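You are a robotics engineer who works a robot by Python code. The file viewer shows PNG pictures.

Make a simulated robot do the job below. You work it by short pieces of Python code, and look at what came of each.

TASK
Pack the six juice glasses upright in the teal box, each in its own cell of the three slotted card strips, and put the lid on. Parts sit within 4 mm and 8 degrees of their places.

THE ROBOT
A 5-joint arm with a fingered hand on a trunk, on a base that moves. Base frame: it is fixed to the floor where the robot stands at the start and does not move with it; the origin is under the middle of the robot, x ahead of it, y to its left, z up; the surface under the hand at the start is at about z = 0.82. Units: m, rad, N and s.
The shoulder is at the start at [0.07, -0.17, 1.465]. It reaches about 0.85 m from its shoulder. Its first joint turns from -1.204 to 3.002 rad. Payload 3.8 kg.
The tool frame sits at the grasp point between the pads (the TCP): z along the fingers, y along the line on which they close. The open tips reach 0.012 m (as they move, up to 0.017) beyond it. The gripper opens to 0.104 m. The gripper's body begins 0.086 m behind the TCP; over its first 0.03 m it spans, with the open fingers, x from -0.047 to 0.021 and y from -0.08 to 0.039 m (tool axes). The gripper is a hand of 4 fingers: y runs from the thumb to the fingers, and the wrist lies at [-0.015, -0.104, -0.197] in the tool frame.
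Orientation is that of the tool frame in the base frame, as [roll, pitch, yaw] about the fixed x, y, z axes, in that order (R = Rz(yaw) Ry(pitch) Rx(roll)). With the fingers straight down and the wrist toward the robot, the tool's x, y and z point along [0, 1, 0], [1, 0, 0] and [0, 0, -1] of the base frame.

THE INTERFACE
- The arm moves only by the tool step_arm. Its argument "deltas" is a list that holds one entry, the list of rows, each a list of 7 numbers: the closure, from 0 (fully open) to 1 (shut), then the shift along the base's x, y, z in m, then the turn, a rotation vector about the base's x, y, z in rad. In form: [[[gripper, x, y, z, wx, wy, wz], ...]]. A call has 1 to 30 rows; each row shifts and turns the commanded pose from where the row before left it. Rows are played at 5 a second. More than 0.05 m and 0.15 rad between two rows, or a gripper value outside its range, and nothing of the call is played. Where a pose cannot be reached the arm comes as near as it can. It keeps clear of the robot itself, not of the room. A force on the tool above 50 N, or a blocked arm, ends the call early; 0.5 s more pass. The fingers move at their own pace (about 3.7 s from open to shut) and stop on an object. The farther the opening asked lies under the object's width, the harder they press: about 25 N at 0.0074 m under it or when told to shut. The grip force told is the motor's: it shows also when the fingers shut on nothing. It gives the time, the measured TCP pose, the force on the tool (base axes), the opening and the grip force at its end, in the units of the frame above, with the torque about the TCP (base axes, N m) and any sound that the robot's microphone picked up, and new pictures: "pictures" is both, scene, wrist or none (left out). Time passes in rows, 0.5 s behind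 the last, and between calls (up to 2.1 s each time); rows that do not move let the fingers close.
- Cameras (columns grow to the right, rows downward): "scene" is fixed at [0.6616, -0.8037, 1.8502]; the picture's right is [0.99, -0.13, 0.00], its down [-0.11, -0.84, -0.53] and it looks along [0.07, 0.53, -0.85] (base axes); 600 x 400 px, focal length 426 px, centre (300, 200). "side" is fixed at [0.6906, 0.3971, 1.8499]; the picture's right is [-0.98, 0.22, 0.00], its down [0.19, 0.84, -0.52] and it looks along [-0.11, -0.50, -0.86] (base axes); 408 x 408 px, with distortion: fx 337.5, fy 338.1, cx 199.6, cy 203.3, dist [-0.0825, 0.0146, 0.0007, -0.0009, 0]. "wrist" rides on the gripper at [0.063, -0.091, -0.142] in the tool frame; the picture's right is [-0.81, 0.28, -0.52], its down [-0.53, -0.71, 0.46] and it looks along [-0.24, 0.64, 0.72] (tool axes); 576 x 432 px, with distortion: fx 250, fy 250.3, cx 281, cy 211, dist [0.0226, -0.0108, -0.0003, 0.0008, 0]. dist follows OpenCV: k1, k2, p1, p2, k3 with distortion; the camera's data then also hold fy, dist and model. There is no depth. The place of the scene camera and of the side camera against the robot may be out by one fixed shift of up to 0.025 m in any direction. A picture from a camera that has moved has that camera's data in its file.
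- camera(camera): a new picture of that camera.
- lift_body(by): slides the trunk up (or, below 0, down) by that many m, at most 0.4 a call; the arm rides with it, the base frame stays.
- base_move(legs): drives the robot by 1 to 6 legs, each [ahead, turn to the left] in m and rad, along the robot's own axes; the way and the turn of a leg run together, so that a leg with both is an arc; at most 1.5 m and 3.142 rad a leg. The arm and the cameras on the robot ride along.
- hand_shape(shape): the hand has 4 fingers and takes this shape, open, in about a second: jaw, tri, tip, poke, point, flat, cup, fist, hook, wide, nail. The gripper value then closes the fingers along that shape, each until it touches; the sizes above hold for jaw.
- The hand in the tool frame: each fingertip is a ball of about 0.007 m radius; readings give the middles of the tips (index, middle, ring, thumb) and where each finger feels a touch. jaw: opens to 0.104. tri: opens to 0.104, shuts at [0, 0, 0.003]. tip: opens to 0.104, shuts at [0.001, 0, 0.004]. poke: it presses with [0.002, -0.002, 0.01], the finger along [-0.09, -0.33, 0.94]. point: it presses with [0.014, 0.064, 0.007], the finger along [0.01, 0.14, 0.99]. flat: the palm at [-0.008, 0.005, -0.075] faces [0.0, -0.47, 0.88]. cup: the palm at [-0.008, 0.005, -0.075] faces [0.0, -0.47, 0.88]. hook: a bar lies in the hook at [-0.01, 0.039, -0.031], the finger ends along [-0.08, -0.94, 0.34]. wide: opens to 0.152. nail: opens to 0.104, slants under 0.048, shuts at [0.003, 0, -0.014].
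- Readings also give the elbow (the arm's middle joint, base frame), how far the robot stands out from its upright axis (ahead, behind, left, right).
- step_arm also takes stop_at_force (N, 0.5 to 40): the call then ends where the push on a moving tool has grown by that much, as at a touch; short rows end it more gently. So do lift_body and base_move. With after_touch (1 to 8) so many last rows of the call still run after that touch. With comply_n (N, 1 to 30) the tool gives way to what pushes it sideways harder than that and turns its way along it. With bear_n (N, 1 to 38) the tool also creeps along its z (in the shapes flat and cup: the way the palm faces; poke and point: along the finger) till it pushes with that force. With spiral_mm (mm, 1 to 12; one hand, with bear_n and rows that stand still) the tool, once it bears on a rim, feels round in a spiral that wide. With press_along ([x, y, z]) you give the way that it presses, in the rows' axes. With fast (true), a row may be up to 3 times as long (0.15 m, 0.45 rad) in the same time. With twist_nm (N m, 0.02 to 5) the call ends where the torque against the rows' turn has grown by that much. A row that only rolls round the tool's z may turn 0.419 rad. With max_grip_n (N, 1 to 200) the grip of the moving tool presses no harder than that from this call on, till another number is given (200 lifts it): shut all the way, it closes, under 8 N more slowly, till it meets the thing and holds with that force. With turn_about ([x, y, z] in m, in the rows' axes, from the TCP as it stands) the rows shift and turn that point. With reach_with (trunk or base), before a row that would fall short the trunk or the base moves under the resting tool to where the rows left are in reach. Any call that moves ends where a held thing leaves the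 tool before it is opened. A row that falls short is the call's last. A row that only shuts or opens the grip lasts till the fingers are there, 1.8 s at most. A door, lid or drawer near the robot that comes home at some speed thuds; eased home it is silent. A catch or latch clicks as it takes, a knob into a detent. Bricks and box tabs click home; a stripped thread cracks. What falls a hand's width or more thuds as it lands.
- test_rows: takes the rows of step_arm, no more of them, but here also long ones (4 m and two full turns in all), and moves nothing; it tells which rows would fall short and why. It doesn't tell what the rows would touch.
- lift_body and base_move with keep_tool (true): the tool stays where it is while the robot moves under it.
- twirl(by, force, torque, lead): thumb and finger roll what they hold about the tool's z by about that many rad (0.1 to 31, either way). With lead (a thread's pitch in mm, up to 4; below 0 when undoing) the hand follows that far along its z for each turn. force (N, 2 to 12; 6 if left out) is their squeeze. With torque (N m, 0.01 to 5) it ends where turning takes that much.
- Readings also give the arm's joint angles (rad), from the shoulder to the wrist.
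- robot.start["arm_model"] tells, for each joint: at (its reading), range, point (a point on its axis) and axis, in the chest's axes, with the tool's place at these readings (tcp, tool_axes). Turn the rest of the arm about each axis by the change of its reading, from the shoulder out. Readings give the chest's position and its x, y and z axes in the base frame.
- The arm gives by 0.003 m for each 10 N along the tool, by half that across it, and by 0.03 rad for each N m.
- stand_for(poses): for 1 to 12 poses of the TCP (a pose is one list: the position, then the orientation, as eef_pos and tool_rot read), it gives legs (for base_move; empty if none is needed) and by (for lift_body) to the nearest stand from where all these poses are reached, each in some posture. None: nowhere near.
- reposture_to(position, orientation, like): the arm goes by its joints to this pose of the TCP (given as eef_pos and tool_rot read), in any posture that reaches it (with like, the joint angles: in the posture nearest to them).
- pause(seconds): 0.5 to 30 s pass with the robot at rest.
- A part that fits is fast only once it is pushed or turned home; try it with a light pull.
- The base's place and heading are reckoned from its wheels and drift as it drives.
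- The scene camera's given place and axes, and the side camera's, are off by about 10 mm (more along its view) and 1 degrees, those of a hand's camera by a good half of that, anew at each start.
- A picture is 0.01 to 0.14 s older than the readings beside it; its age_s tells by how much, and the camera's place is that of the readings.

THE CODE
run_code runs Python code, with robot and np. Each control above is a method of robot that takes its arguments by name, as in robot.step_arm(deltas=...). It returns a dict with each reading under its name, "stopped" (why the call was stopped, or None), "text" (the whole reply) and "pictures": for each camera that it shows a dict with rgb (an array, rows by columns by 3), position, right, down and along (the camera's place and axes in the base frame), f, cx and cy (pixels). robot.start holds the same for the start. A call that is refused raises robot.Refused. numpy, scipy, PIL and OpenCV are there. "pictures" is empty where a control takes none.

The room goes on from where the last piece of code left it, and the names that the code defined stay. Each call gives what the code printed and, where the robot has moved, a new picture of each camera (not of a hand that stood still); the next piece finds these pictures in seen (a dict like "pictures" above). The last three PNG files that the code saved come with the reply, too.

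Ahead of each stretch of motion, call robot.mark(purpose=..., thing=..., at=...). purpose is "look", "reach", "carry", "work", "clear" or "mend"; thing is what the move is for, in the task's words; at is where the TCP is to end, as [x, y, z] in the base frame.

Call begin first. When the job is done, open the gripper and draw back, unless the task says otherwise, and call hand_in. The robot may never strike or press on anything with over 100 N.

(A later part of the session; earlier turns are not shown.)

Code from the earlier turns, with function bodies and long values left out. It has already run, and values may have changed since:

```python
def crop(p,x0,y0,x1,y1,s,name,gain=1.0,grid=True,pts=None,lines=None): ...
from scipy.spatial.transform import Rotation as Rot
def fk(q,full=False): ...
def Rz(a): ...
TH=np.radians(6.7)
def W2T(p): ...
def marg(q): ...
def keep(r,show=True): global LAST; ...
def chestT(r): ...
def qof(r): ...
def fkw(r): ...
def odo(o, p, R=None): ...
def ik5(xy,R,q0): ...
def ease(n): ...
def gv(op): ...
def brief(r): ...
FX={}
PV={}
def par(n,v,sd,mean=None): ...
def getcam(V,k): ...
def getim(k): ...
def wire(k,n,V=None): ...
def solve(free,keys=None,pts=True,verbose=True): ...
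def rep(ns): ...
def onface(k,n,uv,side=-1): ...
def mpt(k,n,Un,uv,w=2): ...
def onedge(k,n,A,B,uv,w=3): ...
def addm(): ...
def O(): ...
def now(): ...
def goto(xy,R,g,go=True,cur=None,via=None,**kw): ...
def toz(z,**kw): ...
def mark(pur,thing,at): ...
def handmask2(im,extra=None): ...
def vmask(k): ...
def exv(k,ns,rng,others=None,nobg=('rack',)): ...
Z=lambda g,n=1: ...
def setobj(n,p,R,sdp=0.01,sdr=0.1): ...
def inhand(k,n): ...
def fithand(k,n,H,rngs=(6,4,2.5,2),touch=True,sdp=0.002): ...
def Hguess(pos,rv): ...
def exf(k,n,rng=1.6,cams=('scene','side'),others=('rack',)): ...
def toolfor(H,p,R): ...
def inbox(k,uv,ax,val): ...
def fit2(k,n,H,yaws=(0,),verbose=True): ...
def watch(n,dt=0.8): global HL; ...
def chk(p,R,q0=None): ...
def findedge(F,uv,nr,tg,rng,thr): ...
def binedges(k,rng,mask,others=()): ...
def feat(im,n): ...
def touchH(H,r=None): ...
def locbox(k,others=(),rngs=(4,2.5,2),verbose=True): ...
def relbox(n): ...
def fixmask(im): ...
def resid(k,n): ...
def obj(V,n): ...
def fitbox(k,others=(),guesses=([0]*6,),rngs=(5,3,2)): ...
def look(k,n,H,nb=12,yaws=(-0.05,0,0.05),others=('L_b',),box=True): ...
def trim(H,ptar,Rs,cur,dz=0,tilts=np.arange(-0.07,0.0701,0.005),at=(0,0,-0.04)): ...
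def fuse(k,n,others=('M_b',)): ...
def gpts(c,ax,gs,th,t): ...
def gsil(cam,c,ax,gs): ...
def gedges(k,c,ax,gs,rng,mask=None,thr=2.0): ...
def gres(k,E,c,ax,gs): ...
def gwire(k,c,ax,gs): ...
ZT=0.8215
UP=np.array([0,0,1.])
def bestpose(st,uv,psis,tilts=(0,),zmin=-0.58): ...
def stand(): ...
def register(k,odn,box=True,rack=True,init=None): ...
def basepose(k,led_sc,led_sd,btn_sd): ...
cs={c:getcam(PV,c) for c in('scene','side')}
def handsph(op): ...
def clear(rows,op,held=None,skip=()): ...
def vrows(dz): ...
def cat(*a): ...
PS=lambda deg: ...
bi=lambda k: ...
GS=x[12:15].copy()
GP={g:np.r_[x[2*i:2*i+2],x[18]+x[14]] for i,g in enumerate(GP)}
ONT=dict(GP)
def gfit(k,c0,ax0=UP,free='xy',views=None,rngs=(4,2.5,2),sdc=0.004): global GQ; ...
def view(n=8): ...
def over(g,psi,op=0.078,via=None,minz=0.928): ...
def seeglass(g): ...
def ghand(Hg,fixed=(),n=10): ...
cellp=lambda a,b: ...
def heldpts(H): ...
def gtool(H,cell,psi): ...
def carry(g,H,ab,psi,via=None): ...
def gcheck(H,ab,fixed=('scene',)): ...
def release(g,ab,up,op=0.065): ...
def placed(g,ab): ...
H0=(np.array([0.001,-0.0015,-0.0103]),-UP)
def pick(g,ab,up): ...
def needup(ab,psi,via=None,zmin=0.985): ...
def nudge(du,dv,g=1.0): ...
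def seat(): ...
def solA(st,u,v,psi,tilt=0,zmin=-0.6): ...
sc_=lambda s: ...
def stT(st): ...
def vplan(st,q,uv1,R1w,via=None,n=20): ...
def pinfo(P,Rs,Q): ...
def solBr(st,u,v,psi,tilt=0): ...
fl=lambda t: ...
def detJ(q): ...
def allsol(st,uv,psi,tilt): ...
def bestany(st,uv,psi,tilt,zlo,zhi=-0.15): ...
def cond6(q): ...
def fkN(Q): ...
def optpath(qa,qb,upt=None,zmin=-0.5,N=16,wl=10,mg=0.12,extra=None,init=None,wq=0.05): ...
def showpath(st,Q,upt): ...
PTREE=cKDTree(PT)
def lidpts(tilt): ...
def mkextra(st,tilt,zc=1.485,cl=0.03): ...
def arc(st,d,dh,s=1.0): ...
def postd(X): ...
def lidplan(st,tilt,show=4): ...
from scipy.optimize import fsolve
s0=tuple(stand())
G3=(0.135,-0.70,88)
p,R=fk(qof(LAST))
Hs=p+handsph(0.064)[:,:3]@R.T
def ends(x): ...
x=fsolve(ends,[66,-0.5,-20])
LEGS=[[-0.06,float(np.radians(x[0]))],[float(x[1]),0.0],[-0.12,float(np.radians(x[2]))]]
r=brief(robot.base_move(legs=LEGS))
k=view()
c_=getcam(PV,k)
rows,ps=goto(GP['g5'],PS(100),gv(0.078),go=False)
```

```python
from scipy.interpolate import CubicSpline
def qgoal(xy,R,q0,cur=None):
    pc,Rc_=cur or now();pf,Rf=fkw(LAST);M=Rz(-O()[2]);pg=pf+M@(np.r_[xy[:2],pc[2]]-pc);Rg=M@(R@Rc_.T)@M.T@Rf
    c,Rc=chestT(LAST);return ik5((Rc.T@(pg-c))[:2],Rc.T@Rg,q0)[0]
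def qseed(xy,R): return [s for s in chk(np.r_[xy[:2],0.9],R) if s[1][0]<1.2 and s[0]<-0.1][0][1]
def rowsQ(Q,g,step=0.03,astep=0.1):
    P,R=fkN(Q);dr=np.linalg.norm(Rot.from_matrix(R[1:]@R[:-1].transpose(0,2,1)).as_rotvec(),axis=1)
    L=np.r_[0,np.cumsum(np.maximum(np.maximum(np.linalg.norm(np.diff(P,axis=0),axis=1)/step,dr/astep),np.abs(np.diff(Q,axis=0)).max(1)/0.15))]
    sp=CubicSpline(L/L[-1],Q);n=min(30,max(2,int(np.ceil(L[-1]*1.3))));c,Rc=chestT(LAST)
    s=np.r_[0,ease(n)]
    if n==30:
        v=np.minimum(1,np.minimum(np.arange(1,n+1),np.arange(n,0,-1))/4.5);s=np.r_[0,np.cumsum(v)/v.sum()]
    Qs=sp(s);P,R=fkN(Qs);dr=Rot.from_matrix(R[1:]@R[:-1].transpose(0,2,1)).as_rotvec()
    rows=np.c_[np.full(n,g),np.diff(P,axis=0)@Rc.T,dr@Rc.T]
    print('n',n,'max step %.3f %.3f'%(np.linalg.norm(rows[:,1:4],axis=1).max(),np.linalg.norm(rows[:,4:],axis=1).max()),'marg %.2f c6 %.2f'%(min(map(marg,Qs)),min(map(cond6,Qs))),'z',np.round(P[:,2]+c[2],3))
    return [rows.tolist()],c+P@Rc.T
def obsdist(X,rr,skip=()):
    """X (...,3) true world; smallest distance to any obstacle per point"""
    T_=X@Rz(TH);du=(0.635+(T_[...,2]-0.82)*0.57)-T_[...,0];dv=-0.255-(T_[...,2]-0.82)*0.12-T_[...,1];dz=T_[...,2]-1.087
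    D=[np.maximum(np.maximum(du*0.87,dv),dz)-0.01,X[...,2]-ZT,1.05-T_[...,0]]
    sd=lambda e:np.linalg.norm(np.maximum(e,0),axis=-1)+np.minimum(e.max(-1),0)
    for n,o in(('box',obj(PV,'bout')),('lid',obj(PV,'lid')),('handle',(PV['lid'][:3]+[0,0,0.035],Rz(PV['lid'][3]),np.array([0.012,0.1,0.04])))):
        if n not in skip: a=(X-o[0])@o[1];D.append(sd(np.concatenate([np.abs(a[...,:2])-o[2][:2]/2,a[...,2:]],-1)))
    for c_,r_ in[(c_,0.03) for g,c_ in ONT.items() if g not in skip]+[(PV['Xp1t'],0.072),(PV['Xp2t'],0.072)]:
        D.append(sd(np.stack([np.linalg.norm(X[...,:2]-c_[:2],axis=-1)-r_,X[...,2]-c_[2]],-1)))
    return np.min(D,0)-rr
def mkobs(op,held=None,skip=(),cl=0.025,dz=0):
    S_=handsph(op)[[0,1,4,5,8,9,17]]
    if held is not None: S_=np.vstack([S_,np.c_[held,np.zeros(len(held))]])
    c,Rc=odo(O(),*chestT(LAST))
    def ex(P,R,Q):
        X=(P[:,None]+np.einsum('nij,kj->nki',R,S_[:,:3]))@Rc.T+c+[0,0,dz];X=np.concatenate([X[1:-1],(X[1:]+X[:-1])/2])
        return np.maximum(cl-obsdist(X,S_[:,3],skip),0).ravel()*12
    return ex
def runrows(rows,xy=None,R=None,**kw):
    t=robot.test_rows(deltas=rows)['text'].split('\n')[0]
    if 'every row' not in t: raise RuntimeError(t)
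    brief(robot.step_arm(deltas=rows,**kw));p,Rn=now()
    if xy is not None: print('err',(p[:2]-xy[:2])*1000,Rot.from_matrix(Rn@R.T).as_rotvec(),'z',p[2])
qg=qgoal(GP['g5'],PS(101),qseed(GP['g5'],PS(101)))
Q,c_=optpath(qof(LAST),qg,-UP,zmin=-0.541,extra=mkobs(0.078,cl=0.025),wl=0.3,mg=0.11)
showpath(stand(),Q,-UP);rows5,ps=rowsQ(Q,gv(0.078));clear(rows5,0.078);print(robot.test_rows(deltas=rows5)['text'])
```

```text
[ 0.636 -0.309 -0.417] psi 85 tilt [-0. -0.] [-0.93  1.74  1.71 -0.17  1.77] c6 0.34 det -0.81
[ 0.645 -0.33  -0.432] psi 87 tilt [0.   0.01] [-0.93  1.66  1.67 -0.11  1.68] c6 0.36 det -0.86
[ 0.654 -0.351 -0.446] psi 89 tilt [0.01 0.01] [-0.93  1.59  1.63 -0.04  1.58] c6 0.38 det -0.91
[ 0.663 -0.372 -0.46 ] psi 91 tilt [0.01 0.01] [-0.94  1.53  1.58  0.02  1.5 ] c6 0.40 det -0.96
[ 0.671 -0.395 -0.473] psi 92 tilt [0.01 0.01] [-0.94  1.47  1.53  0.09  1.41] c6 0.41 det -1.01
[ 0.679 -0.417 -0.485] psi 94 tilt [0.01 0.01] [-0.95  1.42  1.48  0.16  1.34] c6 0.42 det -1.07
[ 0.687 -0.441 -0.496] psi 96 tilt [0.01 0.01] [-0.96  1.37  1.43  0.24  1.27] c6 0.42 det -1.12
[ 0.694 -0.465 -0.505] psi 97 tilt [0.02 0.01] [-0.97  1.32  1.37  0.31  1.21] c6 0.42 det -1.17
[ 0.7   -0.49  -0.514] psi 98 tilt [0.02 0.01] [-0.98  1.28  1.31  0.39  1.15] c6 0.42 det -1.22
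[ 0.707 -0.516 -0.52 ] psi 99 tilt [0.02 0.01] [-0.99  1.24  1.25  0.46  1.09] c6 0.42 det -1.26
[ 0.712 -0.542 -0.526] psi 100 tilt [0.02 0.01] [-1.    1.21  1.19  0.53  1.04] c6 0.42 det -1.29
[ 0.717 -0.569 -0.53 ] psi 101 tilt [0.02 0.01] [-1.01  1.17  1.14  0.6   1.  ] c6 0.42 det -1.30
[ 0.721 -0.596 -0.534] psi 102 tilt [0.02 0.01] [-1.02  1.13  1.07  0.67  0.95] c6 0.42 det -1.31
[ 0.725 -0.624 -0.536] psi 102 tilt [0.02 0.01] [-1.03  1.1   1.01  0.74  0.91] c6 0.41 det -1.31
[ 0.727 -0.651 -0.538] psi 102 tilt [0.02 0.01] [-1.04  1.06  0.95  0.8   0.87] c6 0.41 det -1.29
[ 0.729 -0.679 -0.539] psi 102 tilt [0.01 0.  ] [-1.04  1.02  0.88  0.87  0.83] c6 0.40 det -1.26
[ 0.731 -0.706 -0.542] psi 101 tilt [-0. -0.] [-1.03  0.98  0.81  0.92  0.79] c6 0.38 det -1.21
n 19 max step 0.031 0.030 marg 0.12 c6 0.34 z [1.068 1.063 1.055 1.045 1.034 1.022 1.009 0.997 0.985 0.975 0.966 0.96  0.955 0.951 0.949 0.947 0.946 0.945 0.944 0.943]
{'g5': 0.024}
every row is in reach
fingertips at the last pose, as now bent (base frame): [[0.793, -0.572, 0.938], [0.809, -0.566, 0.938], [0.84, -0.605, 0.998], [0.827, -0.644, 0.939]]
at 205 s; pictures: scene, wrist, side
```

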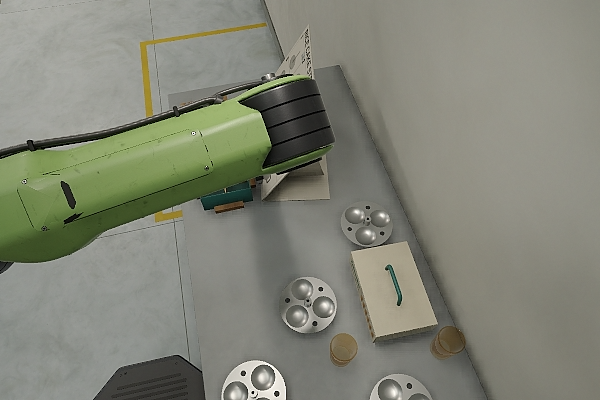

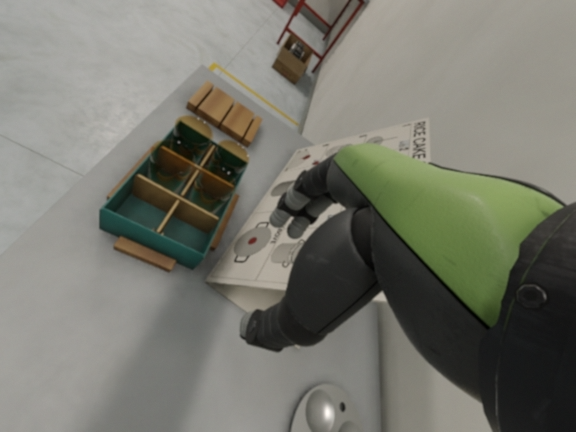

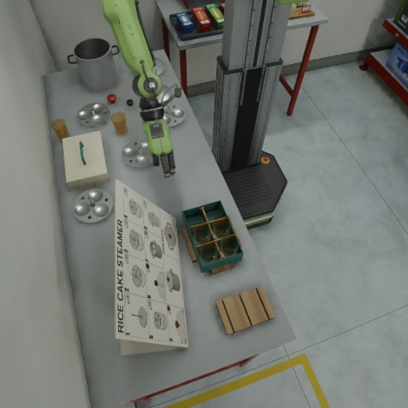

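```python
mark('reach','juice glass',GP['g5']-[0,0,0.01])
runrows(rows5,GP['g5'],PS(101))
e=seeglass('g5')
pg,Rg=gtool(H0,cellp(1,-1),141)
qg=qgoal(pg,Rg,qseed(pg,Rg))
Q,c_=optpath(qof(LAST),qg,-UP,zmin=-0.545,extra=mkobs(0.05,heldpts(H0)[24:],skip=('g5',),cl=0.03),wl=1,mg=0.11)
showpath(stand(),Q,-UP);rows,ps=rowsQ(Q,1.0);clear(rows,0.05,heldpts(H0),skip=('g5',));print(heldpts(H0)[[0,24]])
```

```text
{'stopped': None, 'clock': 209.6, 'eef_pos': [0.8134, -0.6066, 0.9429], 'tool_rot': [3.137, -0.004, -2.815], 'force': [-0.2, -0.6, 0.0], 'wrist_torque': [-0.03, -0.02, 0.02], 'opening': 0.0773, 'finger_force': 0.0, 'fingertips': [[0.0091, 0.0457, 0.0043], [-0.008, 0.0457, 0.0038], [-0.0248, -0.0066, -0.0556], [-0.0004, -0.0468, 0.0028]], 'joint angles': [-1.028, 0.977, 0.0, 0.808, 0.0, 0.93, 0.789], "joints allow a turn about the tool's z of": [0.0, 0.0], 'trunk travel left (down, up)': [-0.936, 0.004], 'chest position': [0.2265, -0.6782, 1.4846]}
err [ 1.0373 -0.8002] [0.0033 0.0041 0.0026] z 0.9432823234501317
glass fit n [68] good 63.0 med 0.20 shift [ 0.8597 -2.3764  0.0005] tilt [-0.  0.]
glass in tool [ 0.554  -1.5939 34.0003]
[ 0.732 -0.708 -0.541] psi 101 tilt [ 0. -0.] [-1.03  0.98  0.81  0.93  0.79] c6 0.38 det -1.21
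[ 0.737 -0.671 -0.53 ] psi 104 tilt [ 0.01 -0.01] [-1.04  1.05  0.88  0.9   0.82] c6 0.41 det -1.27
[ 0.74  -0.633 -0.52 ] psi 107 tilt [ 0.01 -0.01] [-1.04  1.12  0.94  0.86  0.85] c6 0.43 det -1.32
[ 0.74  -0.595 -0.51 ] psi 110 tilt [ 0.01 -0.01] [-1.04  1.19  1.    0.82  0.88] c6 0.44 det -1.34
[ 0.737 -0.557 -0.498] psi 113 tilt [ 0.   -0.01] [-1.04  1.27  1.06  0.78  0.91] c6 0.46 det -1.36
[ 0.732 -0.52  -0.484] psi 116 tilt [ 0.   -0.01] [-1.04  1.35  1.11  0.76  0.94] c6 0.47 det -1.37
[ 0.725 -0.484 -0.469] psi 120 tilt [ 0. -0.] [-1.04  1.43  1.16  0.74  0.97] c6 0.48 det -1.36
[ 0.716 -0.449 -0.452] psi 123 tilt [ 0. -0.] [-1.03  1.52  1.2   0.73  1.01] c6 0.49 det -1.33
[ 0.705 -0.415 -0.434] psi 126 tilt [0. 0.] [-1.02  1.6   1.23  0.73  1.05] c6 0.49 det -1.29
[ 0.694 -0.383 -0.414] psi 129 tilt [0. 0.] [-1.01  1.68  1.25  0.73  1.09] c6 0.50 det -1.23
[ 0.681 -0.351 -0.392] psi 132 tilt [0. 0.] [-0.98  1.76  1.27  0.74  1.13] c6 0.50 det -1.16
[ 0.667 -0.322 -0.369] psi 134 tilt [0. 0.] [-0.96  1.84  1.29  0.75  1.18] c6 0.50 det -1.07
[ 0.652 -0.294 -0.343] psi 136 tilt [0.01 0.  ] [-0.93  1.91  1.3   0.77  1.23] c6 0.50 det -0.97
[ 0.636 -0.269 -0.316] psi 138 tilt [0.01 0.  ] [-0.89  1.98  1.32  0.79  1.28] c6 0.50 det -0.87
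[ 0.619 -0.246 -0.287] psi 140 tilt [0.01 0.  ] [-0.85  2.05  1.33  0.81  1.34] c6 0.50 det -0.75
[ 0.601 -0.226 -0.256] psi 141 tilt [0.01 0.  ] [-0.8   2.11  1.35  0.82  1.4 ] c6 0.50 det -0.63
[ 0.583 -0.207 -0.224] psi 141 tilt [-0. -0.] [-0.75  2.18  1.36  0.83  1.47] c6 0.49 det -0.51
n 28 max step 0.031 0.045 marg 0.11 c6 0.38 z [0.944 0.947 0.95  0.954 0.958 0.963 0.969 0.975 0.983 0.991 1.001 1.013 1.025 1.038 1.053 1.068 1.084 1.101 1.119 1.137 1.155 1.172 1.189 1.206 1.22  1.234
 1.245 1.254 1.261]
{'table': 0.047, 'lid': 0.057, 'pl2': 0.028}
[[-0.0279 -0.0015 -0.0103]
 [-0.0228 -0.0015  0.0761]]
at 210 s; pictures: scene, wrist, side, a.png
```

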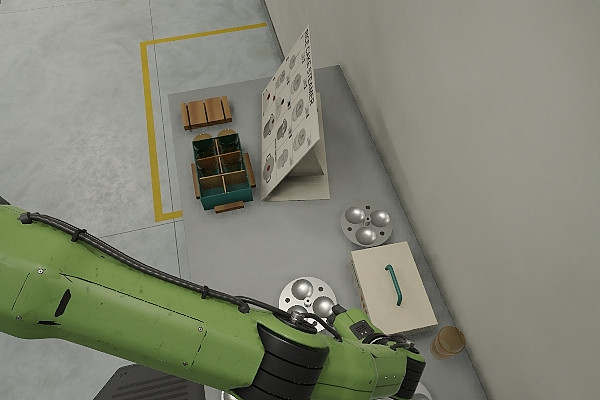

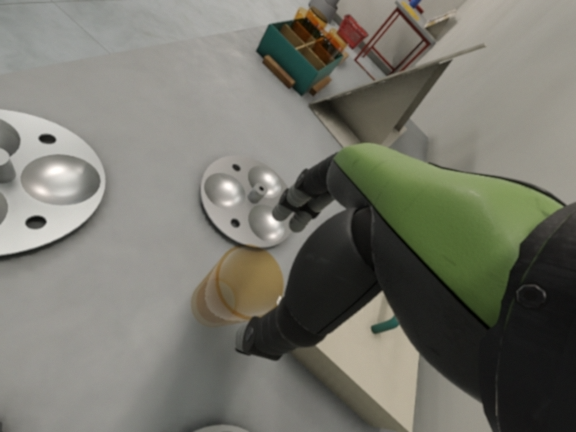

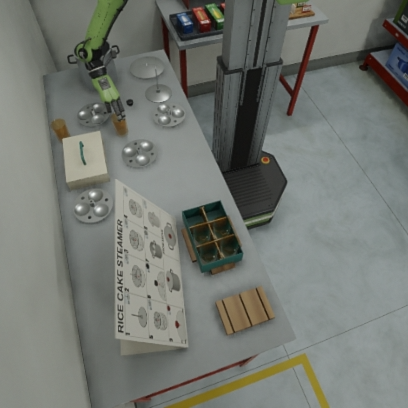

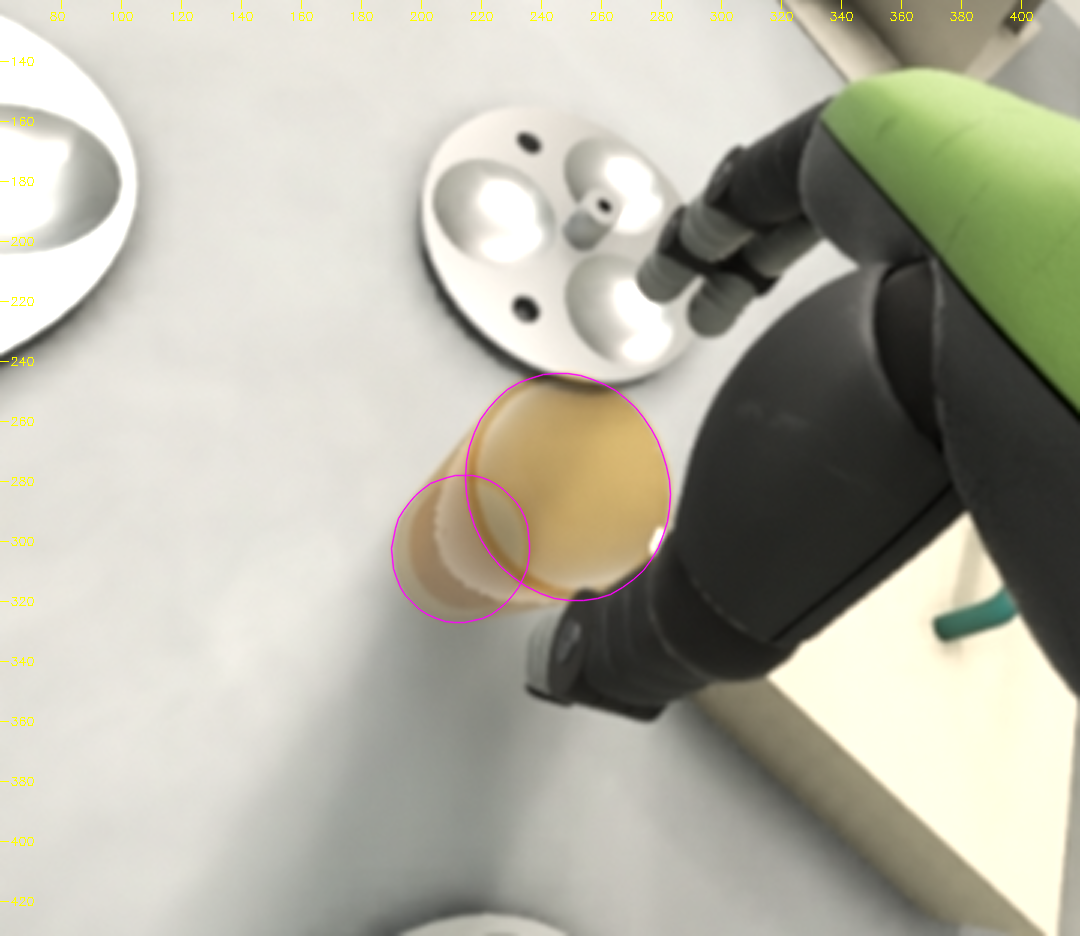

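```python
HG=pick('g5',(1,-1),0.043)
for ab in((1,-1),(-1,-1)):
    for psi in(-50,0,20,39,141,150): print(ab,psi,[(float(s[0]),s[1],float(s[2]),float(s[3])) for s in chk(cellp(*ab),PS(psi)) if s[0]<-0.1])
```

```text
{'stopped': None, 'clock': 210.7, 'eef_pos': [0.8122, -0.6058, 0.8993], 'tool_rot': [3.139, -0.002, -2.815], 'force': [-0.6, -0.4, -0.5], 'wrist_torque': [0.02, -0.02, 0.01], 'opening': 0.0773, 'finger_force': 0.0, 'fingertips': [[0.0091, 0.0457, 0.0043], [-0.008, 0.0457, 0.0038], [-0.0248, -0.0066, -0.0556], [-0.0004, -0.0468, 0.0028]], 'joint angles': [-1.028, 0.977, 0.0, 0.808, 0.0, 0.929, 0.791], 'trunk travel left (down, up)': [-0.892, 0.048], 'chest position': [0.2256, -0.679, 1.4392]}
{'stopped': None, 'clock': 212.6, 'eef_pos': [0.814, -0.6052, 0.8973], 'tool_rot': [3.139, -0.002, -2.815], 'force': [-0.1, 0.0, -0.8], 'mean force': [-0.12, -0.18, 0.01], 'wrist_torque': [0.01, -0.03, 0.04], 'opening': 0.0484, 'finger_force': 10.4, 'fingertips': [[0.0087, 0.0305, 0.0039], [-0.0091, 0.0303, 0.0031], [-0.0245, -0.0064, -0.0606], [-0.0002, -0.0337, 0.0031]], 'touch': [[0.0063, 0.0258, 0.0037], [-0.0079, 0.0254, 0.0033], None, [0.0001, -0.0292, 0.0032]], 'joint angles': [-1.026, 0.976, 0.0, 0.808, 0.0, 0.929, 0.789], "joints allow a turn about the tool's z of": [0.0, 0.0], 'trunk travel left (down, up)': [-0.892, 0.048], 'chest position': [0.2254, -0.6777, 1.4389]}
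{'stopped': None, 'clock': 213.6, 'eef_pos': [0.8139, -0.6055, 0.9421], 'tool_rot': [3.139, -0.004, -2.814], 'force': [0.3, -0.1, -1.3], 'wrist_torque': [-0.02, 0.02, 0.04], 'opening': 0.0484, 'finger_force': 9.8, 'fingertips': [[0.0087, 0.0305, 0.0039], [-0.0091, 0.0303, 0.0031], [-0.025, -0.0051, -0.0655], [-0.0002, -0.0337, 0.0031]], 'touch': [[0.007, 0.0264, 0.0036], [-0.0079, 0.0266, 0.0028], None, [-0.0004, -0.0298, 0.0033]], 'joint angles': [-1.03, 0.977, 0.0, 0.812, 0.0, 0.929, 0.791], 'trunk travel left (down, up)': [-0.935, 0.005], 'chest position': [0.2256, -0.6786, 1.4833]}
glass fit n [46] good 45.0 med 0.05 shift [-0.18    0.5371  0.7099] tilt [-0.0009 -0.001 ]
in hand [  1.0097  -0.9312 -11.0079] [ 0.0057  0.0027 -1.    ]
(1, -1) -50 []
(1, -1) 0 []
(1, -1) 20 [(-0.297, array([ 0.41,  0.6 ,  1.82, -1.94,  1.03]), 0.067, 0.068)]
(1, -1) 39 [(-0.5, array([ 0.15,  0.49,  1.46, -1.19,  0.89]), 0.821, 0.141)]
(1, -1) 141 [(-0.227, array([-0.76,  2.18,  1.36,  0.83,  1.47]), 0.389, 0.258)]
(1, -1) 150 [(-0.186, array([-0.73,  2.23,  1.27,  1.03,  1.39]), 0.339, 0.187)]
(-1, -1) -50 []
(-1, -1) 0 []
(-1, -1) 20 []
(-1, -1) 39 [(-0.347, array([ 0.26,  0.48,  1.94, -1.76,  0.84]), 0.248, 0.109)]
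(-1, -1) 141 [(-0.229, array([-0.7 ,  2.24,  1.6 ,  0.63,  1.54]), 0.329, 0.279)]
(-1, -1) 150 [(-0.192, array([-0.66,  2.28,  1.52,  0.82,  1.46]), 0.286, 0.208)]
at 214 s; pictures: scene, wrist, side, a.png
```

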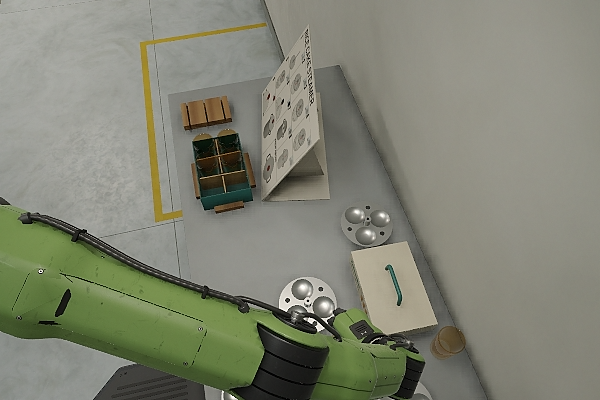

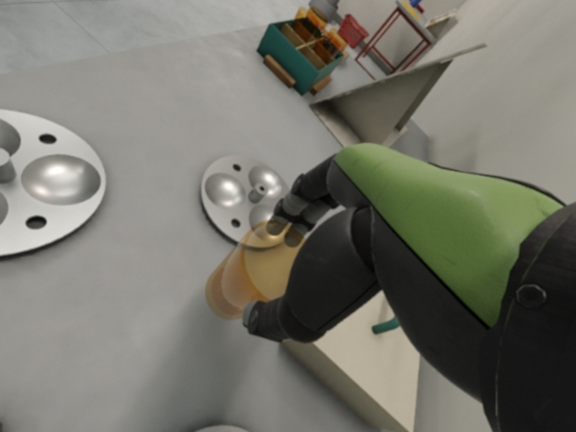

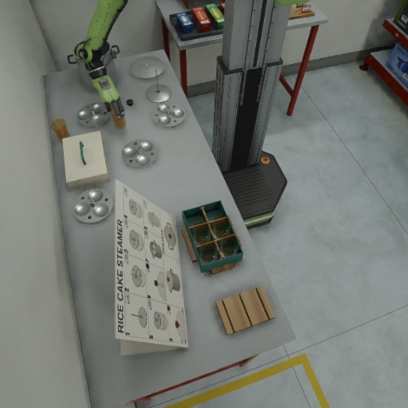

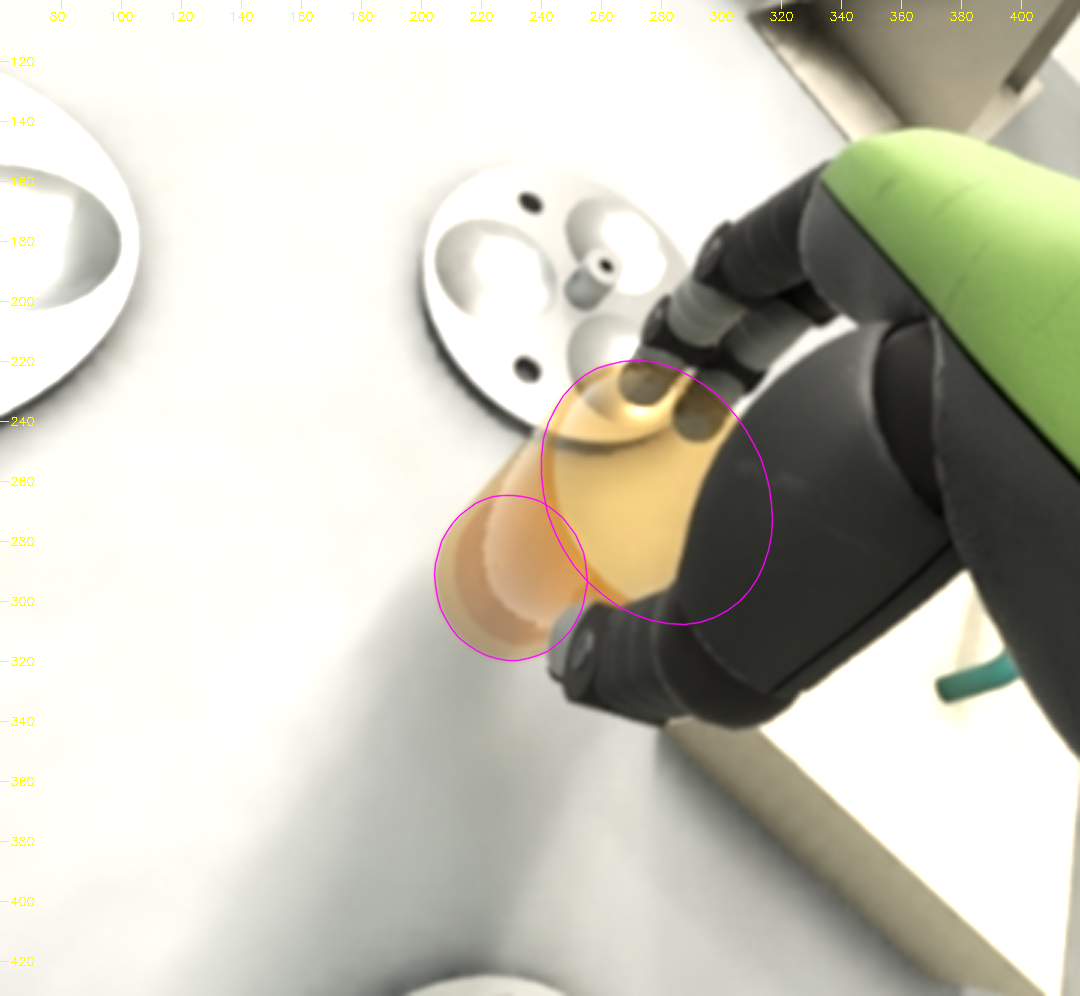

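```python
def carry2(g,H,ab,psi,go=True,zmin=-0.545,dz=0,wl=1,cl=0.03):
    pg,Rg=gtool(H,cellp(*ab),psi);qg=qgoal(pg,Rg,qseed(pg,Rg))
    Q,c_=optpath(qof(LAST),qg,H[1],zmin=zmin,extra=mkobs(0.05,heldpts(H)[24:],skip=(g,),cl=cl,dz=dz),wl=wl,mg=0.11)
    rows,ps=rowsQ(Q,1.0);c1=clear(cat(vrows(dz),rows) if dz else rows,0.05,heldpts(H),skip=(g,))
    c2=clear(cat(vrows(dz),rows,vrows(0.901-ps[-1,2]-dz)) if dz else cat(rows,vrows(0.901-ps[-1,2])),0.064,skip=(g,))
    if go:
        assert c1>0.015 and c2>0.002;runrows(rows,pg,Rg)
    return Q
Q=carry2('g5',HG,(1,-1),142)
toz(1.0)
k,HG2,top,bot=gcheck(HG,(1,-1),fixed=())
p,R=now();print('by kinematics',(p+R@HG[0]-cellp(1,-1))@obj(PV,'box')[1]*1000)
```

```text
n 28 max step 0.031 0.046 marg 0.11 c6 0.38 z [0.942 0.945 0.949 0.953 0.958 0.963 0.969 0.975 0.983 0.992 1.002 1.014 1.026 1.04  1.055 1.07  1.087 1.104 1.122 1.14  1.158 1.176 1.194 1.21  1.225 1.239
 1.25  1.259 1.266]
{'table': 0.047, 'lid': 0.056, 'pl2': 0.028}
{'poster': 0.052, 'box': 0.007, 'g2': 0.007, 'g4': 0.004}
{'stopped': None, 'clock': 219.6, 'eef_pos': [0.6015, -0.1305, 1.2646], 'tool_rot': [3.14, -0.002, -2.104], 'force': [0.5, -0.4, -1.4], 'wrist_torque': [-0.02, 0.01, 0.04], 'opening': 0.0484, 'finger_force': 10.4, 'fingertips': [[0.0087, 0.0305, 0.0039], [-0.0091, 0.0303, 0.0031], [-0.025, -0.0051, -0.0655], [-0.0002, -0.0337, 0.0031]], 'touch': [[0.0077, 0.0268, 0.0036], [-0.0085, 0.0261, 0.0034], None, [-0.0002, -0.0289, 0.0027]], 'joint angles': [-0.747, 2.183, 0.0, 1.342, 0.0, 0.869, 1.464], "joints allow a turn about the tool's z of": [0.0, 0.0], 'trunk travel left (down, up)': [-0.935, 0.005], 'chest position': [0.2258, -0.6782, 1.4816]}
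err [1.594  0.0589] [ 0.0022 -0.002  -0.0024] z 1.2643306069349356
{'stopped': None, 'clock': 223.2, 'eef_pos': [0.6009, -0.1301, 1.0012], 'tool_rot': [3.138, -0.002, -2.104], 'force': [0.5, -0.8, -1.5], 'wrist_torque': [-0.02, 0.03, 0.01], 'opening': 0.0484, 'finger_force': 10.2, 'fingertips': [[0.0087, 0.0305, 0.0039], [-0.0091, 0.0303, 0.0031], [-0.025, -0.0051, -0.0655], [-0.0002, -0.0337, 0.0031]], 'touch': [[0.0072, 0.0261, 0.0033], [-0.0082, 0.0258, 0.0036], None, [-0.0004, -0.0294, 0.0033]], 'joint angles': [-0.747, 2.183, 0.0, 1.344, 0.0, 0.867, 1.466], 'trunk travel left (down, up)': [-0.671, 0.269], 'chest position': [0.2256, -0.6781, 1.2181]}
glass fit n [13] good 11.0 med 0.14 shift [ 0.5037  0.5282 -0.0289] tilt [0.0064 0.0077]
in hand [  0.2962  -1.085  -10.9819] [-0.0066  0.0019 -1.    ]
box moved [ 0.2089 -1.1933 -1.037 ] [ 0.0053  0.0073 -0.0037] score 26.3359622866224
top [  0.5751   2.6146 131.1687] bottom [ 0.5825  1.5553 44.7989]
by kinematics [  0.9388   0.1351 129.5704]
at 223 s; pictures: scene, wrist, side, a.png, b.png
```

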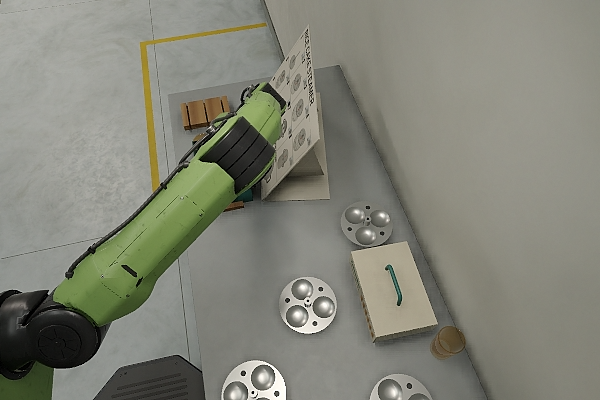

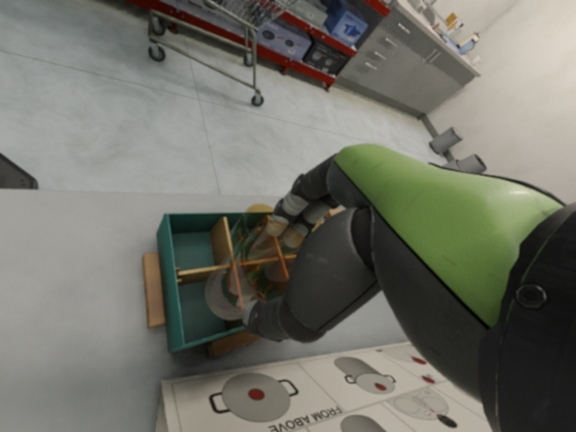

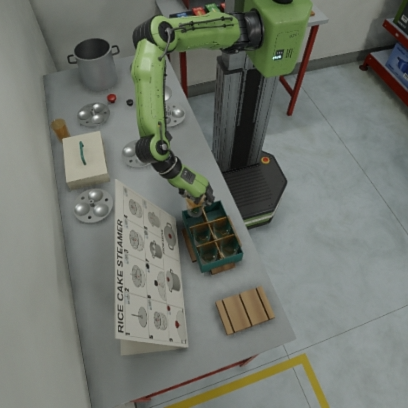

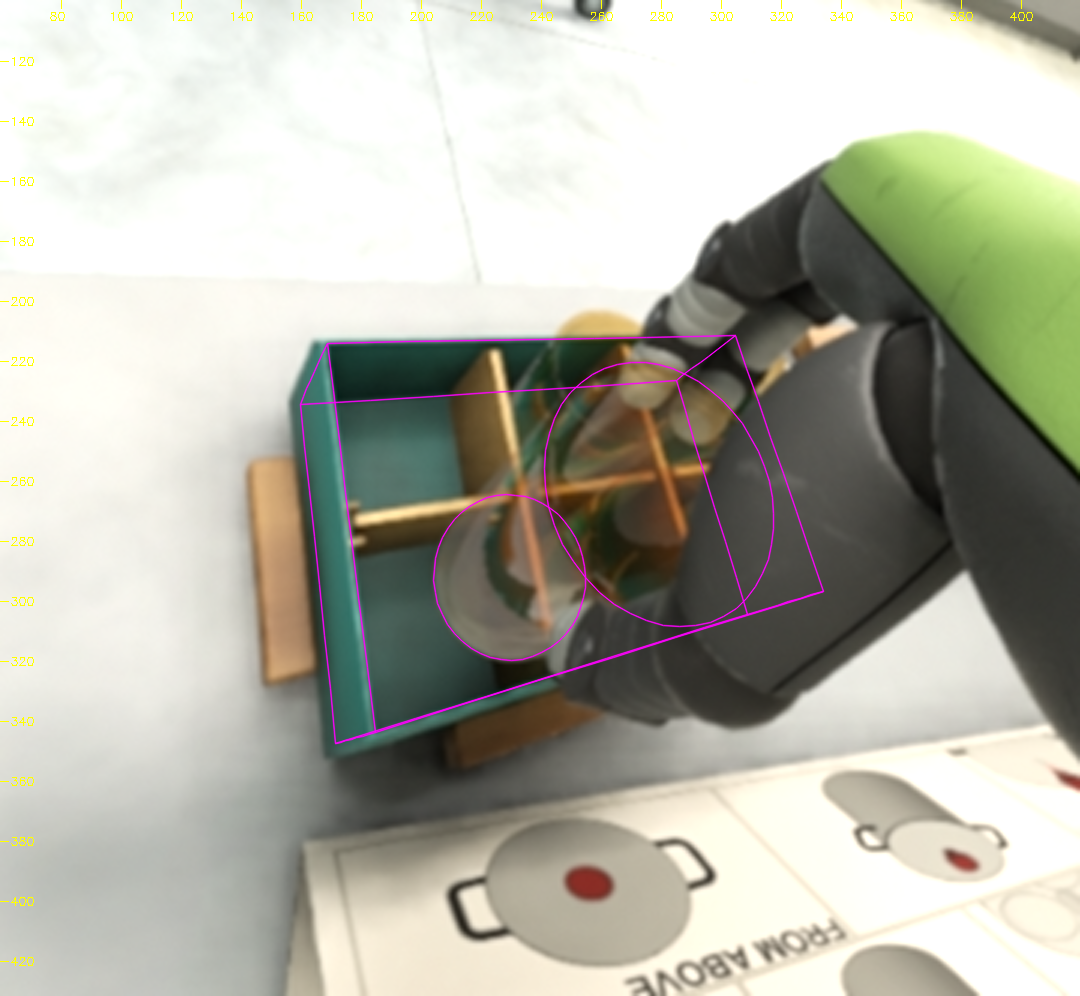

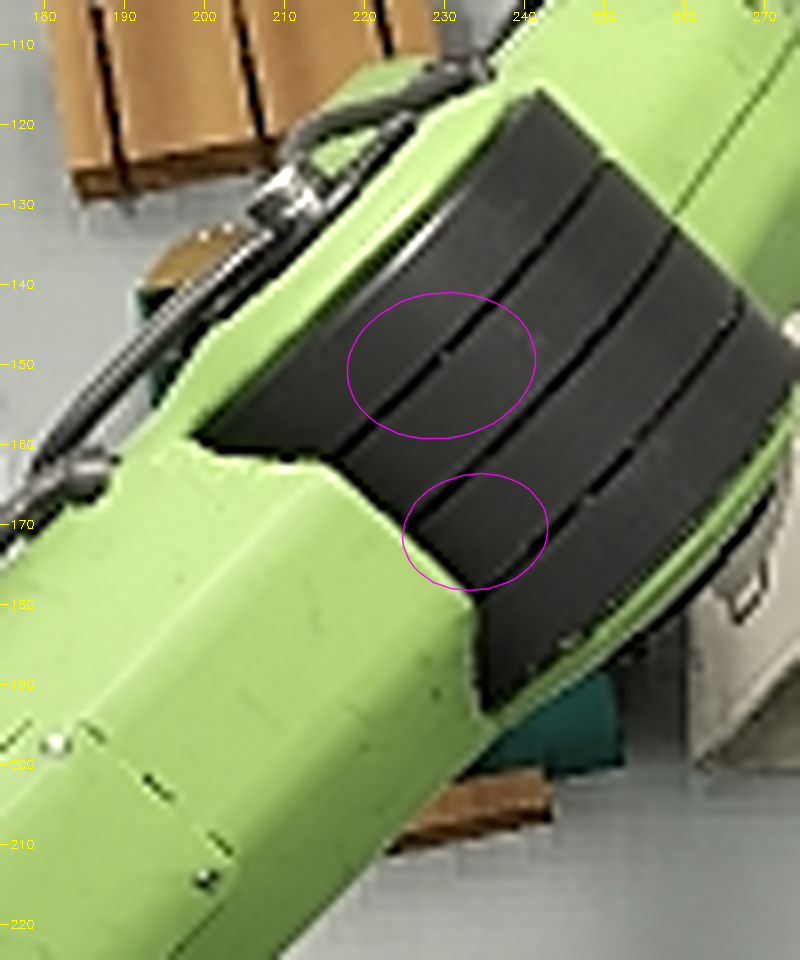

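```python
print(W2T(np.array(LAST['elbow'])),LAST['elbow'])
register(k,'odo3',rack=False)
p,R=now();print('by kinematics',(p+R@HG[0]-cellp(1,-1))@obj(PV,'box')[1]*1000)
seat()
p,R=now();print('by kinematics',(p+R@HG[0]-cellp(1,-1))@obj(PV,'box')[1]*1000)
k=view();crop(getim(k),60,100,420,432,3,'a.png',1.7,lines=wire(k,'bin'))
ONT['g5']=np.r_[cellp(1,-1)[:2],0.912]
qg=qgoal(GP['g6'],PS(24),qseed(GP['g6'],PS(24)))
for up in(0.30,):
    Q,c_=optpath(qof(LAST),qg,-UP,zmin=-0.45,extra=mkobs(0.074,cl=0.04,dz=up),wl=0.2,mg=0.12)
    showpath(stand(),Q,-UP);rows,ps=rowsQ(Q,gv(0.074));clear(cat(vrows(up),rows,vrows(0.899-ps[-1,2]-up)),0.074,skip=('g5','g4','g2','box'))
```

```text
[ 0.5985 -0.4825] [0.6507, -0.4094, 1.3455]
w55/bin n41 0.14/0.22; w55/rack n37 0.10/0.13; w58/bin n27 0.03/0.20; cost 9.121840024042614
[ 0.0047 -0.0067 -0.0152] [0.0002 0.0002 0.0012] [-0.0001  0.001   0.0004  0.0005  0.0001  0.0001] [ 0.1392 -0.7007 88.1401]
by kinematics [  0.9749   0.3659 129.5704]
{'stopped': None, 'clock': 224.6, 'eef_pos': [0.6019, -0.1299, 0.9255], 'tool_rot': [3.138, -0.002, -2.103], 'force': [0.3, -0.1, -0.8], 'wrist_torque': [0.0, -0.03, 0.03], 'opening': 0.0484, 'finger_force': 10.3, 'fingertips': [[0.0087, 0.0305, 0.0039], [-0.0091, 0.0303, 0.0031], [-0.025, -0.0051, -0.0655], [-0.0002, -0.0337, 0.0031]], 'touch': [[0.0063, 0.0256, 0.0037], [-0.0081, 0.0263, 0.0031], None, [0.0001, -0.029, 0.0028]], 'joint angles': [-0.745, 2.185, 0.0, 1.342, 0.0, 0.869, 1.466], 'trunk travel left (down, up)': [-0.595, 0.345], 'chest position': [0.225, -0.6772, 1.1422]}
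{'stopped': 'the force on the tool changed by as much as was asked; the commanded pose is now the measured one', 'clock': 226.9, 'eef_pos': [0.602, -0.1285, 0.9013], 'tool_rot': [3.137, -0.005, -2.103], 'force': [-0.2, -0.3, -0.6], 'wrist_torque': [0.0, 0.0, 0.0], 'opening': 0.0481, 'finger_force': 10.0, 'fingertips': [[0.0087, 0.0305, 0.0039], [-0.0091, 0.0303, 0.0031], [-0.0248, -0.0043, -0.0654], [0.0016, -0.0338, 0.0027]], 'touch': [[0.0075, 0.0264, 0.0036], [-0.0069, 0.0251, 0.0045], None, [0.0003, -0.0293, 0.0026]], 'joint angles': [-0.742, 2.185, 0.0, 1.339, 0.0, 0.878, 1.47], 'trunk travel left (down, up)': [-0.571, 0.369], 'chest position': [0.226, -0.6775, 1.117]}
seat z 0.9019409729951209
by kinematics [ 1.8096  1.5999 30.7604]
[ 0.585 -0.206 -0.214] psi 142 tilt [0.01 0.  ] [-0.74  2.18  1.34  0.88  1.47] c6 0.49 det -0.47
[ 0.625 -0.227 -0.223] psi 139 tilt [0.06 0.02] [-0.77  2.1   1.22  0.99  1.46] c6 0.52 det -0.52
[ 0.664 -0.251 -0.232] psi 135 tilt [0.1  0.02] [-0.8   2.02  1.1   1.09  1.45] c6 0.54 det -0.56
[ 0.701 -0.277 -0.24 ] psi 131 tilt [0.13 0.02] [-0.83  1.95  0.98  1.16  1.45] c6 0.55 det -0.59
[ 0.737 -0.305 -0.248] psi 126 tilt [0.14 0.02] [-0.85  1.88  0.88  1.22  1.45] c6 0.57 det -0.60
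[ 0.77  -0.336 -0.256] psi 120 tilt [0.15 0.01] [-0.86  1.81  0.78  1.26  1.46] c6 0.59 det -0.60
[ 0.8   -0.369 -0.265] psi 114 tilt [ 0.15 -0.  ] [-0.88  1.74  0.69  1.29  1.48] c6 0.60 det -0.60
[ 0.827 -0.404 -0.277] psi 107 tilt [ 0.15 -0.01] [-0.89  1.68  0.61  1.29  1.51] c6 0.60 det -0.60
[ 0.851 -0.44  -0.292] psi 100 tilt [ 0.14 -0.01] [-0.9   1.61  0.54  1.27  1.54] c6 0.60 det -0.60
[ 0.872 -0.477 -0.308] psi 92 tilt [ 0.14 -0.01] [-0.91  1.55  0.49  1.23  1.58] c6 0.59 det -0.61
[ 0.89  -0.516 -0.325] psi 83 tilt [ 0.13 -0.01] [-0.92  1.48  0.44  1.18  1.62] c6 0.56 det -0.61
[ 0.906 -0.554 -0.342] psi 75 tilt [ 0.12 -0.01] [-0.93  1.42  0.4   1.12  1.68] c6 0.53 det -0.61
[ 0.92  -0.593 -0.359] psi 65 tilt [ 0.1  -0.01] [-0.93  1.36  0.37  1.05  1.74] c6 0.48 det -0.60
[ 0.931 -0.633 -0.375] psi 55 tilt [ 0.09 -0.01] [-0.94  1.3   0.35  0.96  1.82] c6 0.44 det -0.59
[ 0.941 -0.672 -0.39 ] psi 45 tilt [ 0.07 -0.01] [-0.95  1.25  0.33  0.86  1.9 ] c6 0.39 det -0.58
[ 0.95  -0.711 -0.404] psi 35 tilt [ 0.05 -0.01] [-0.96  1.2   0.33  0.75  1.99] c6 0.34 det -0.55
[ 0.959 -0.75  -0.417] psi 24 tilt [-0. -0.] [-0.96  1.15  0.33  0.61  2.09] c6 0.28 det -0.51
n 30 max step 0.029 0.098 marg 0.19 c6 0.28 z [0.903 0.902 0.899 0.895 0.89  0.885 0.879 0.875 0.87  0.865 0.86  0.854 0.847 0.838 0.829 0.819 0.808 0.797 0.787 0.776 0.766 0.756 0.747 0.738 0.73  0.722
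 0.714 0.708 0.704 0.701 0.7  ]
{'wall': 0.008, 'lid': 0.04, 'g6': 0.007}
at 227 s; pictures: scene, wrist, side, a.png
```

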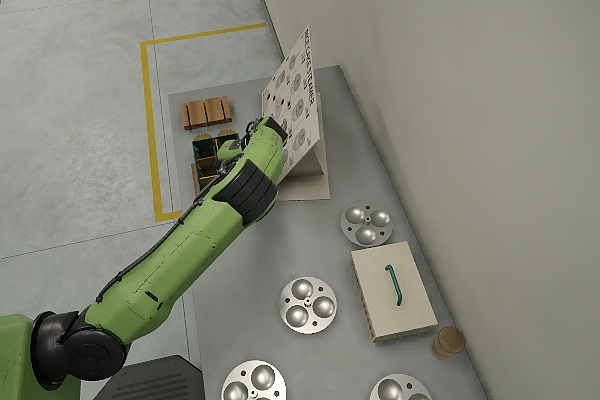

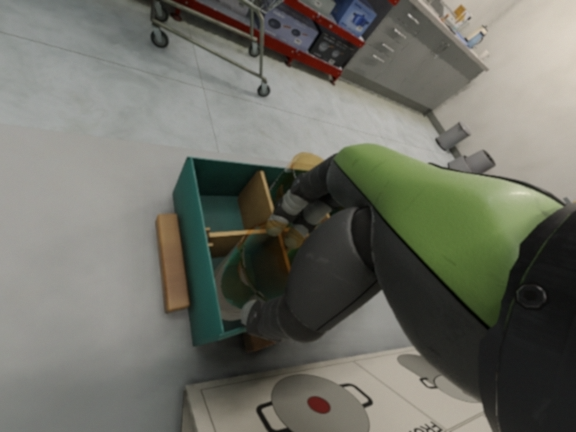

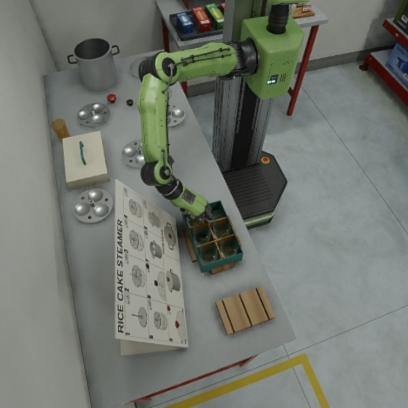

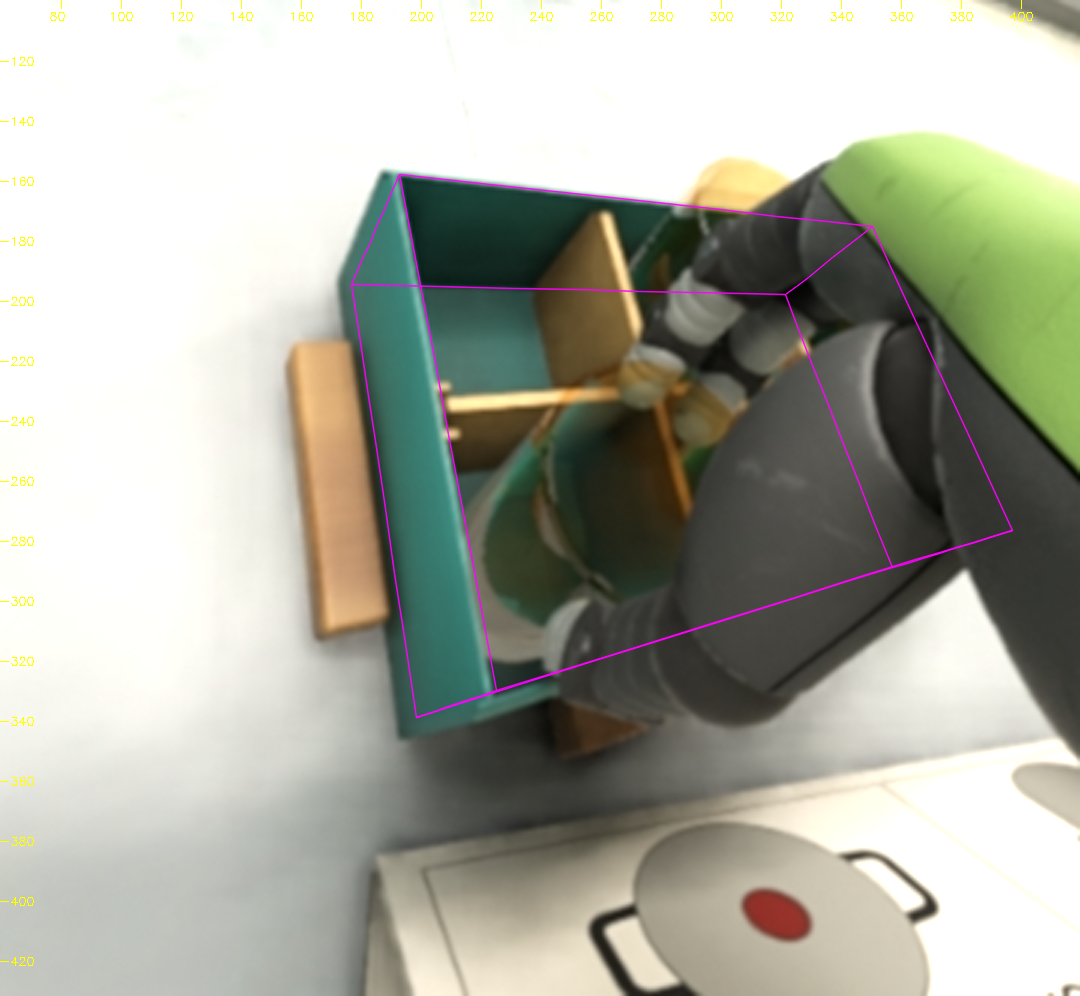

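```python
for uv in((340,66),(415,235),(489,398)): print('table back',W2T(cs['scene'].onz(uv,ZT)))
for uv in((263,0),(275,40),(284,68)): print('wall floor',W2T(cs['scene'].onz(uv,0)))
for uv in((45,75),(65,230),(88,398)): print('table back side',W2T(cs['side'].onz(uv,ZT)))
crop(FX[k]['scene'],240,0,360,90,8,'a.png',1.4)
crop(FX[k]['scene'],340,230,510,400,6,'b.png',1.4,lines=gwire('scene',GP['g6'],UP,GS))
crop(FX[k]['side'],30,60,150,200,7,'c.png',1.4,lines=gwire('side',GP['g6'],UP,GS))
```

```text
table back [1.022  0.2261]
table back [ 1.0181 -0.4603]
table back [ 1.0193 -0.8732]
wall floor [1.0468 1.9359]
wall floor [1.0328 1.48  ]
wall floor [1.0278 1.1994]
table back side [ 1.003  -1.1912]
table back side [ 1.0093 -0.3312]
table back side [1.0232 0.1967]
at 227 s; pictures: a.png, b.png, c.png
```

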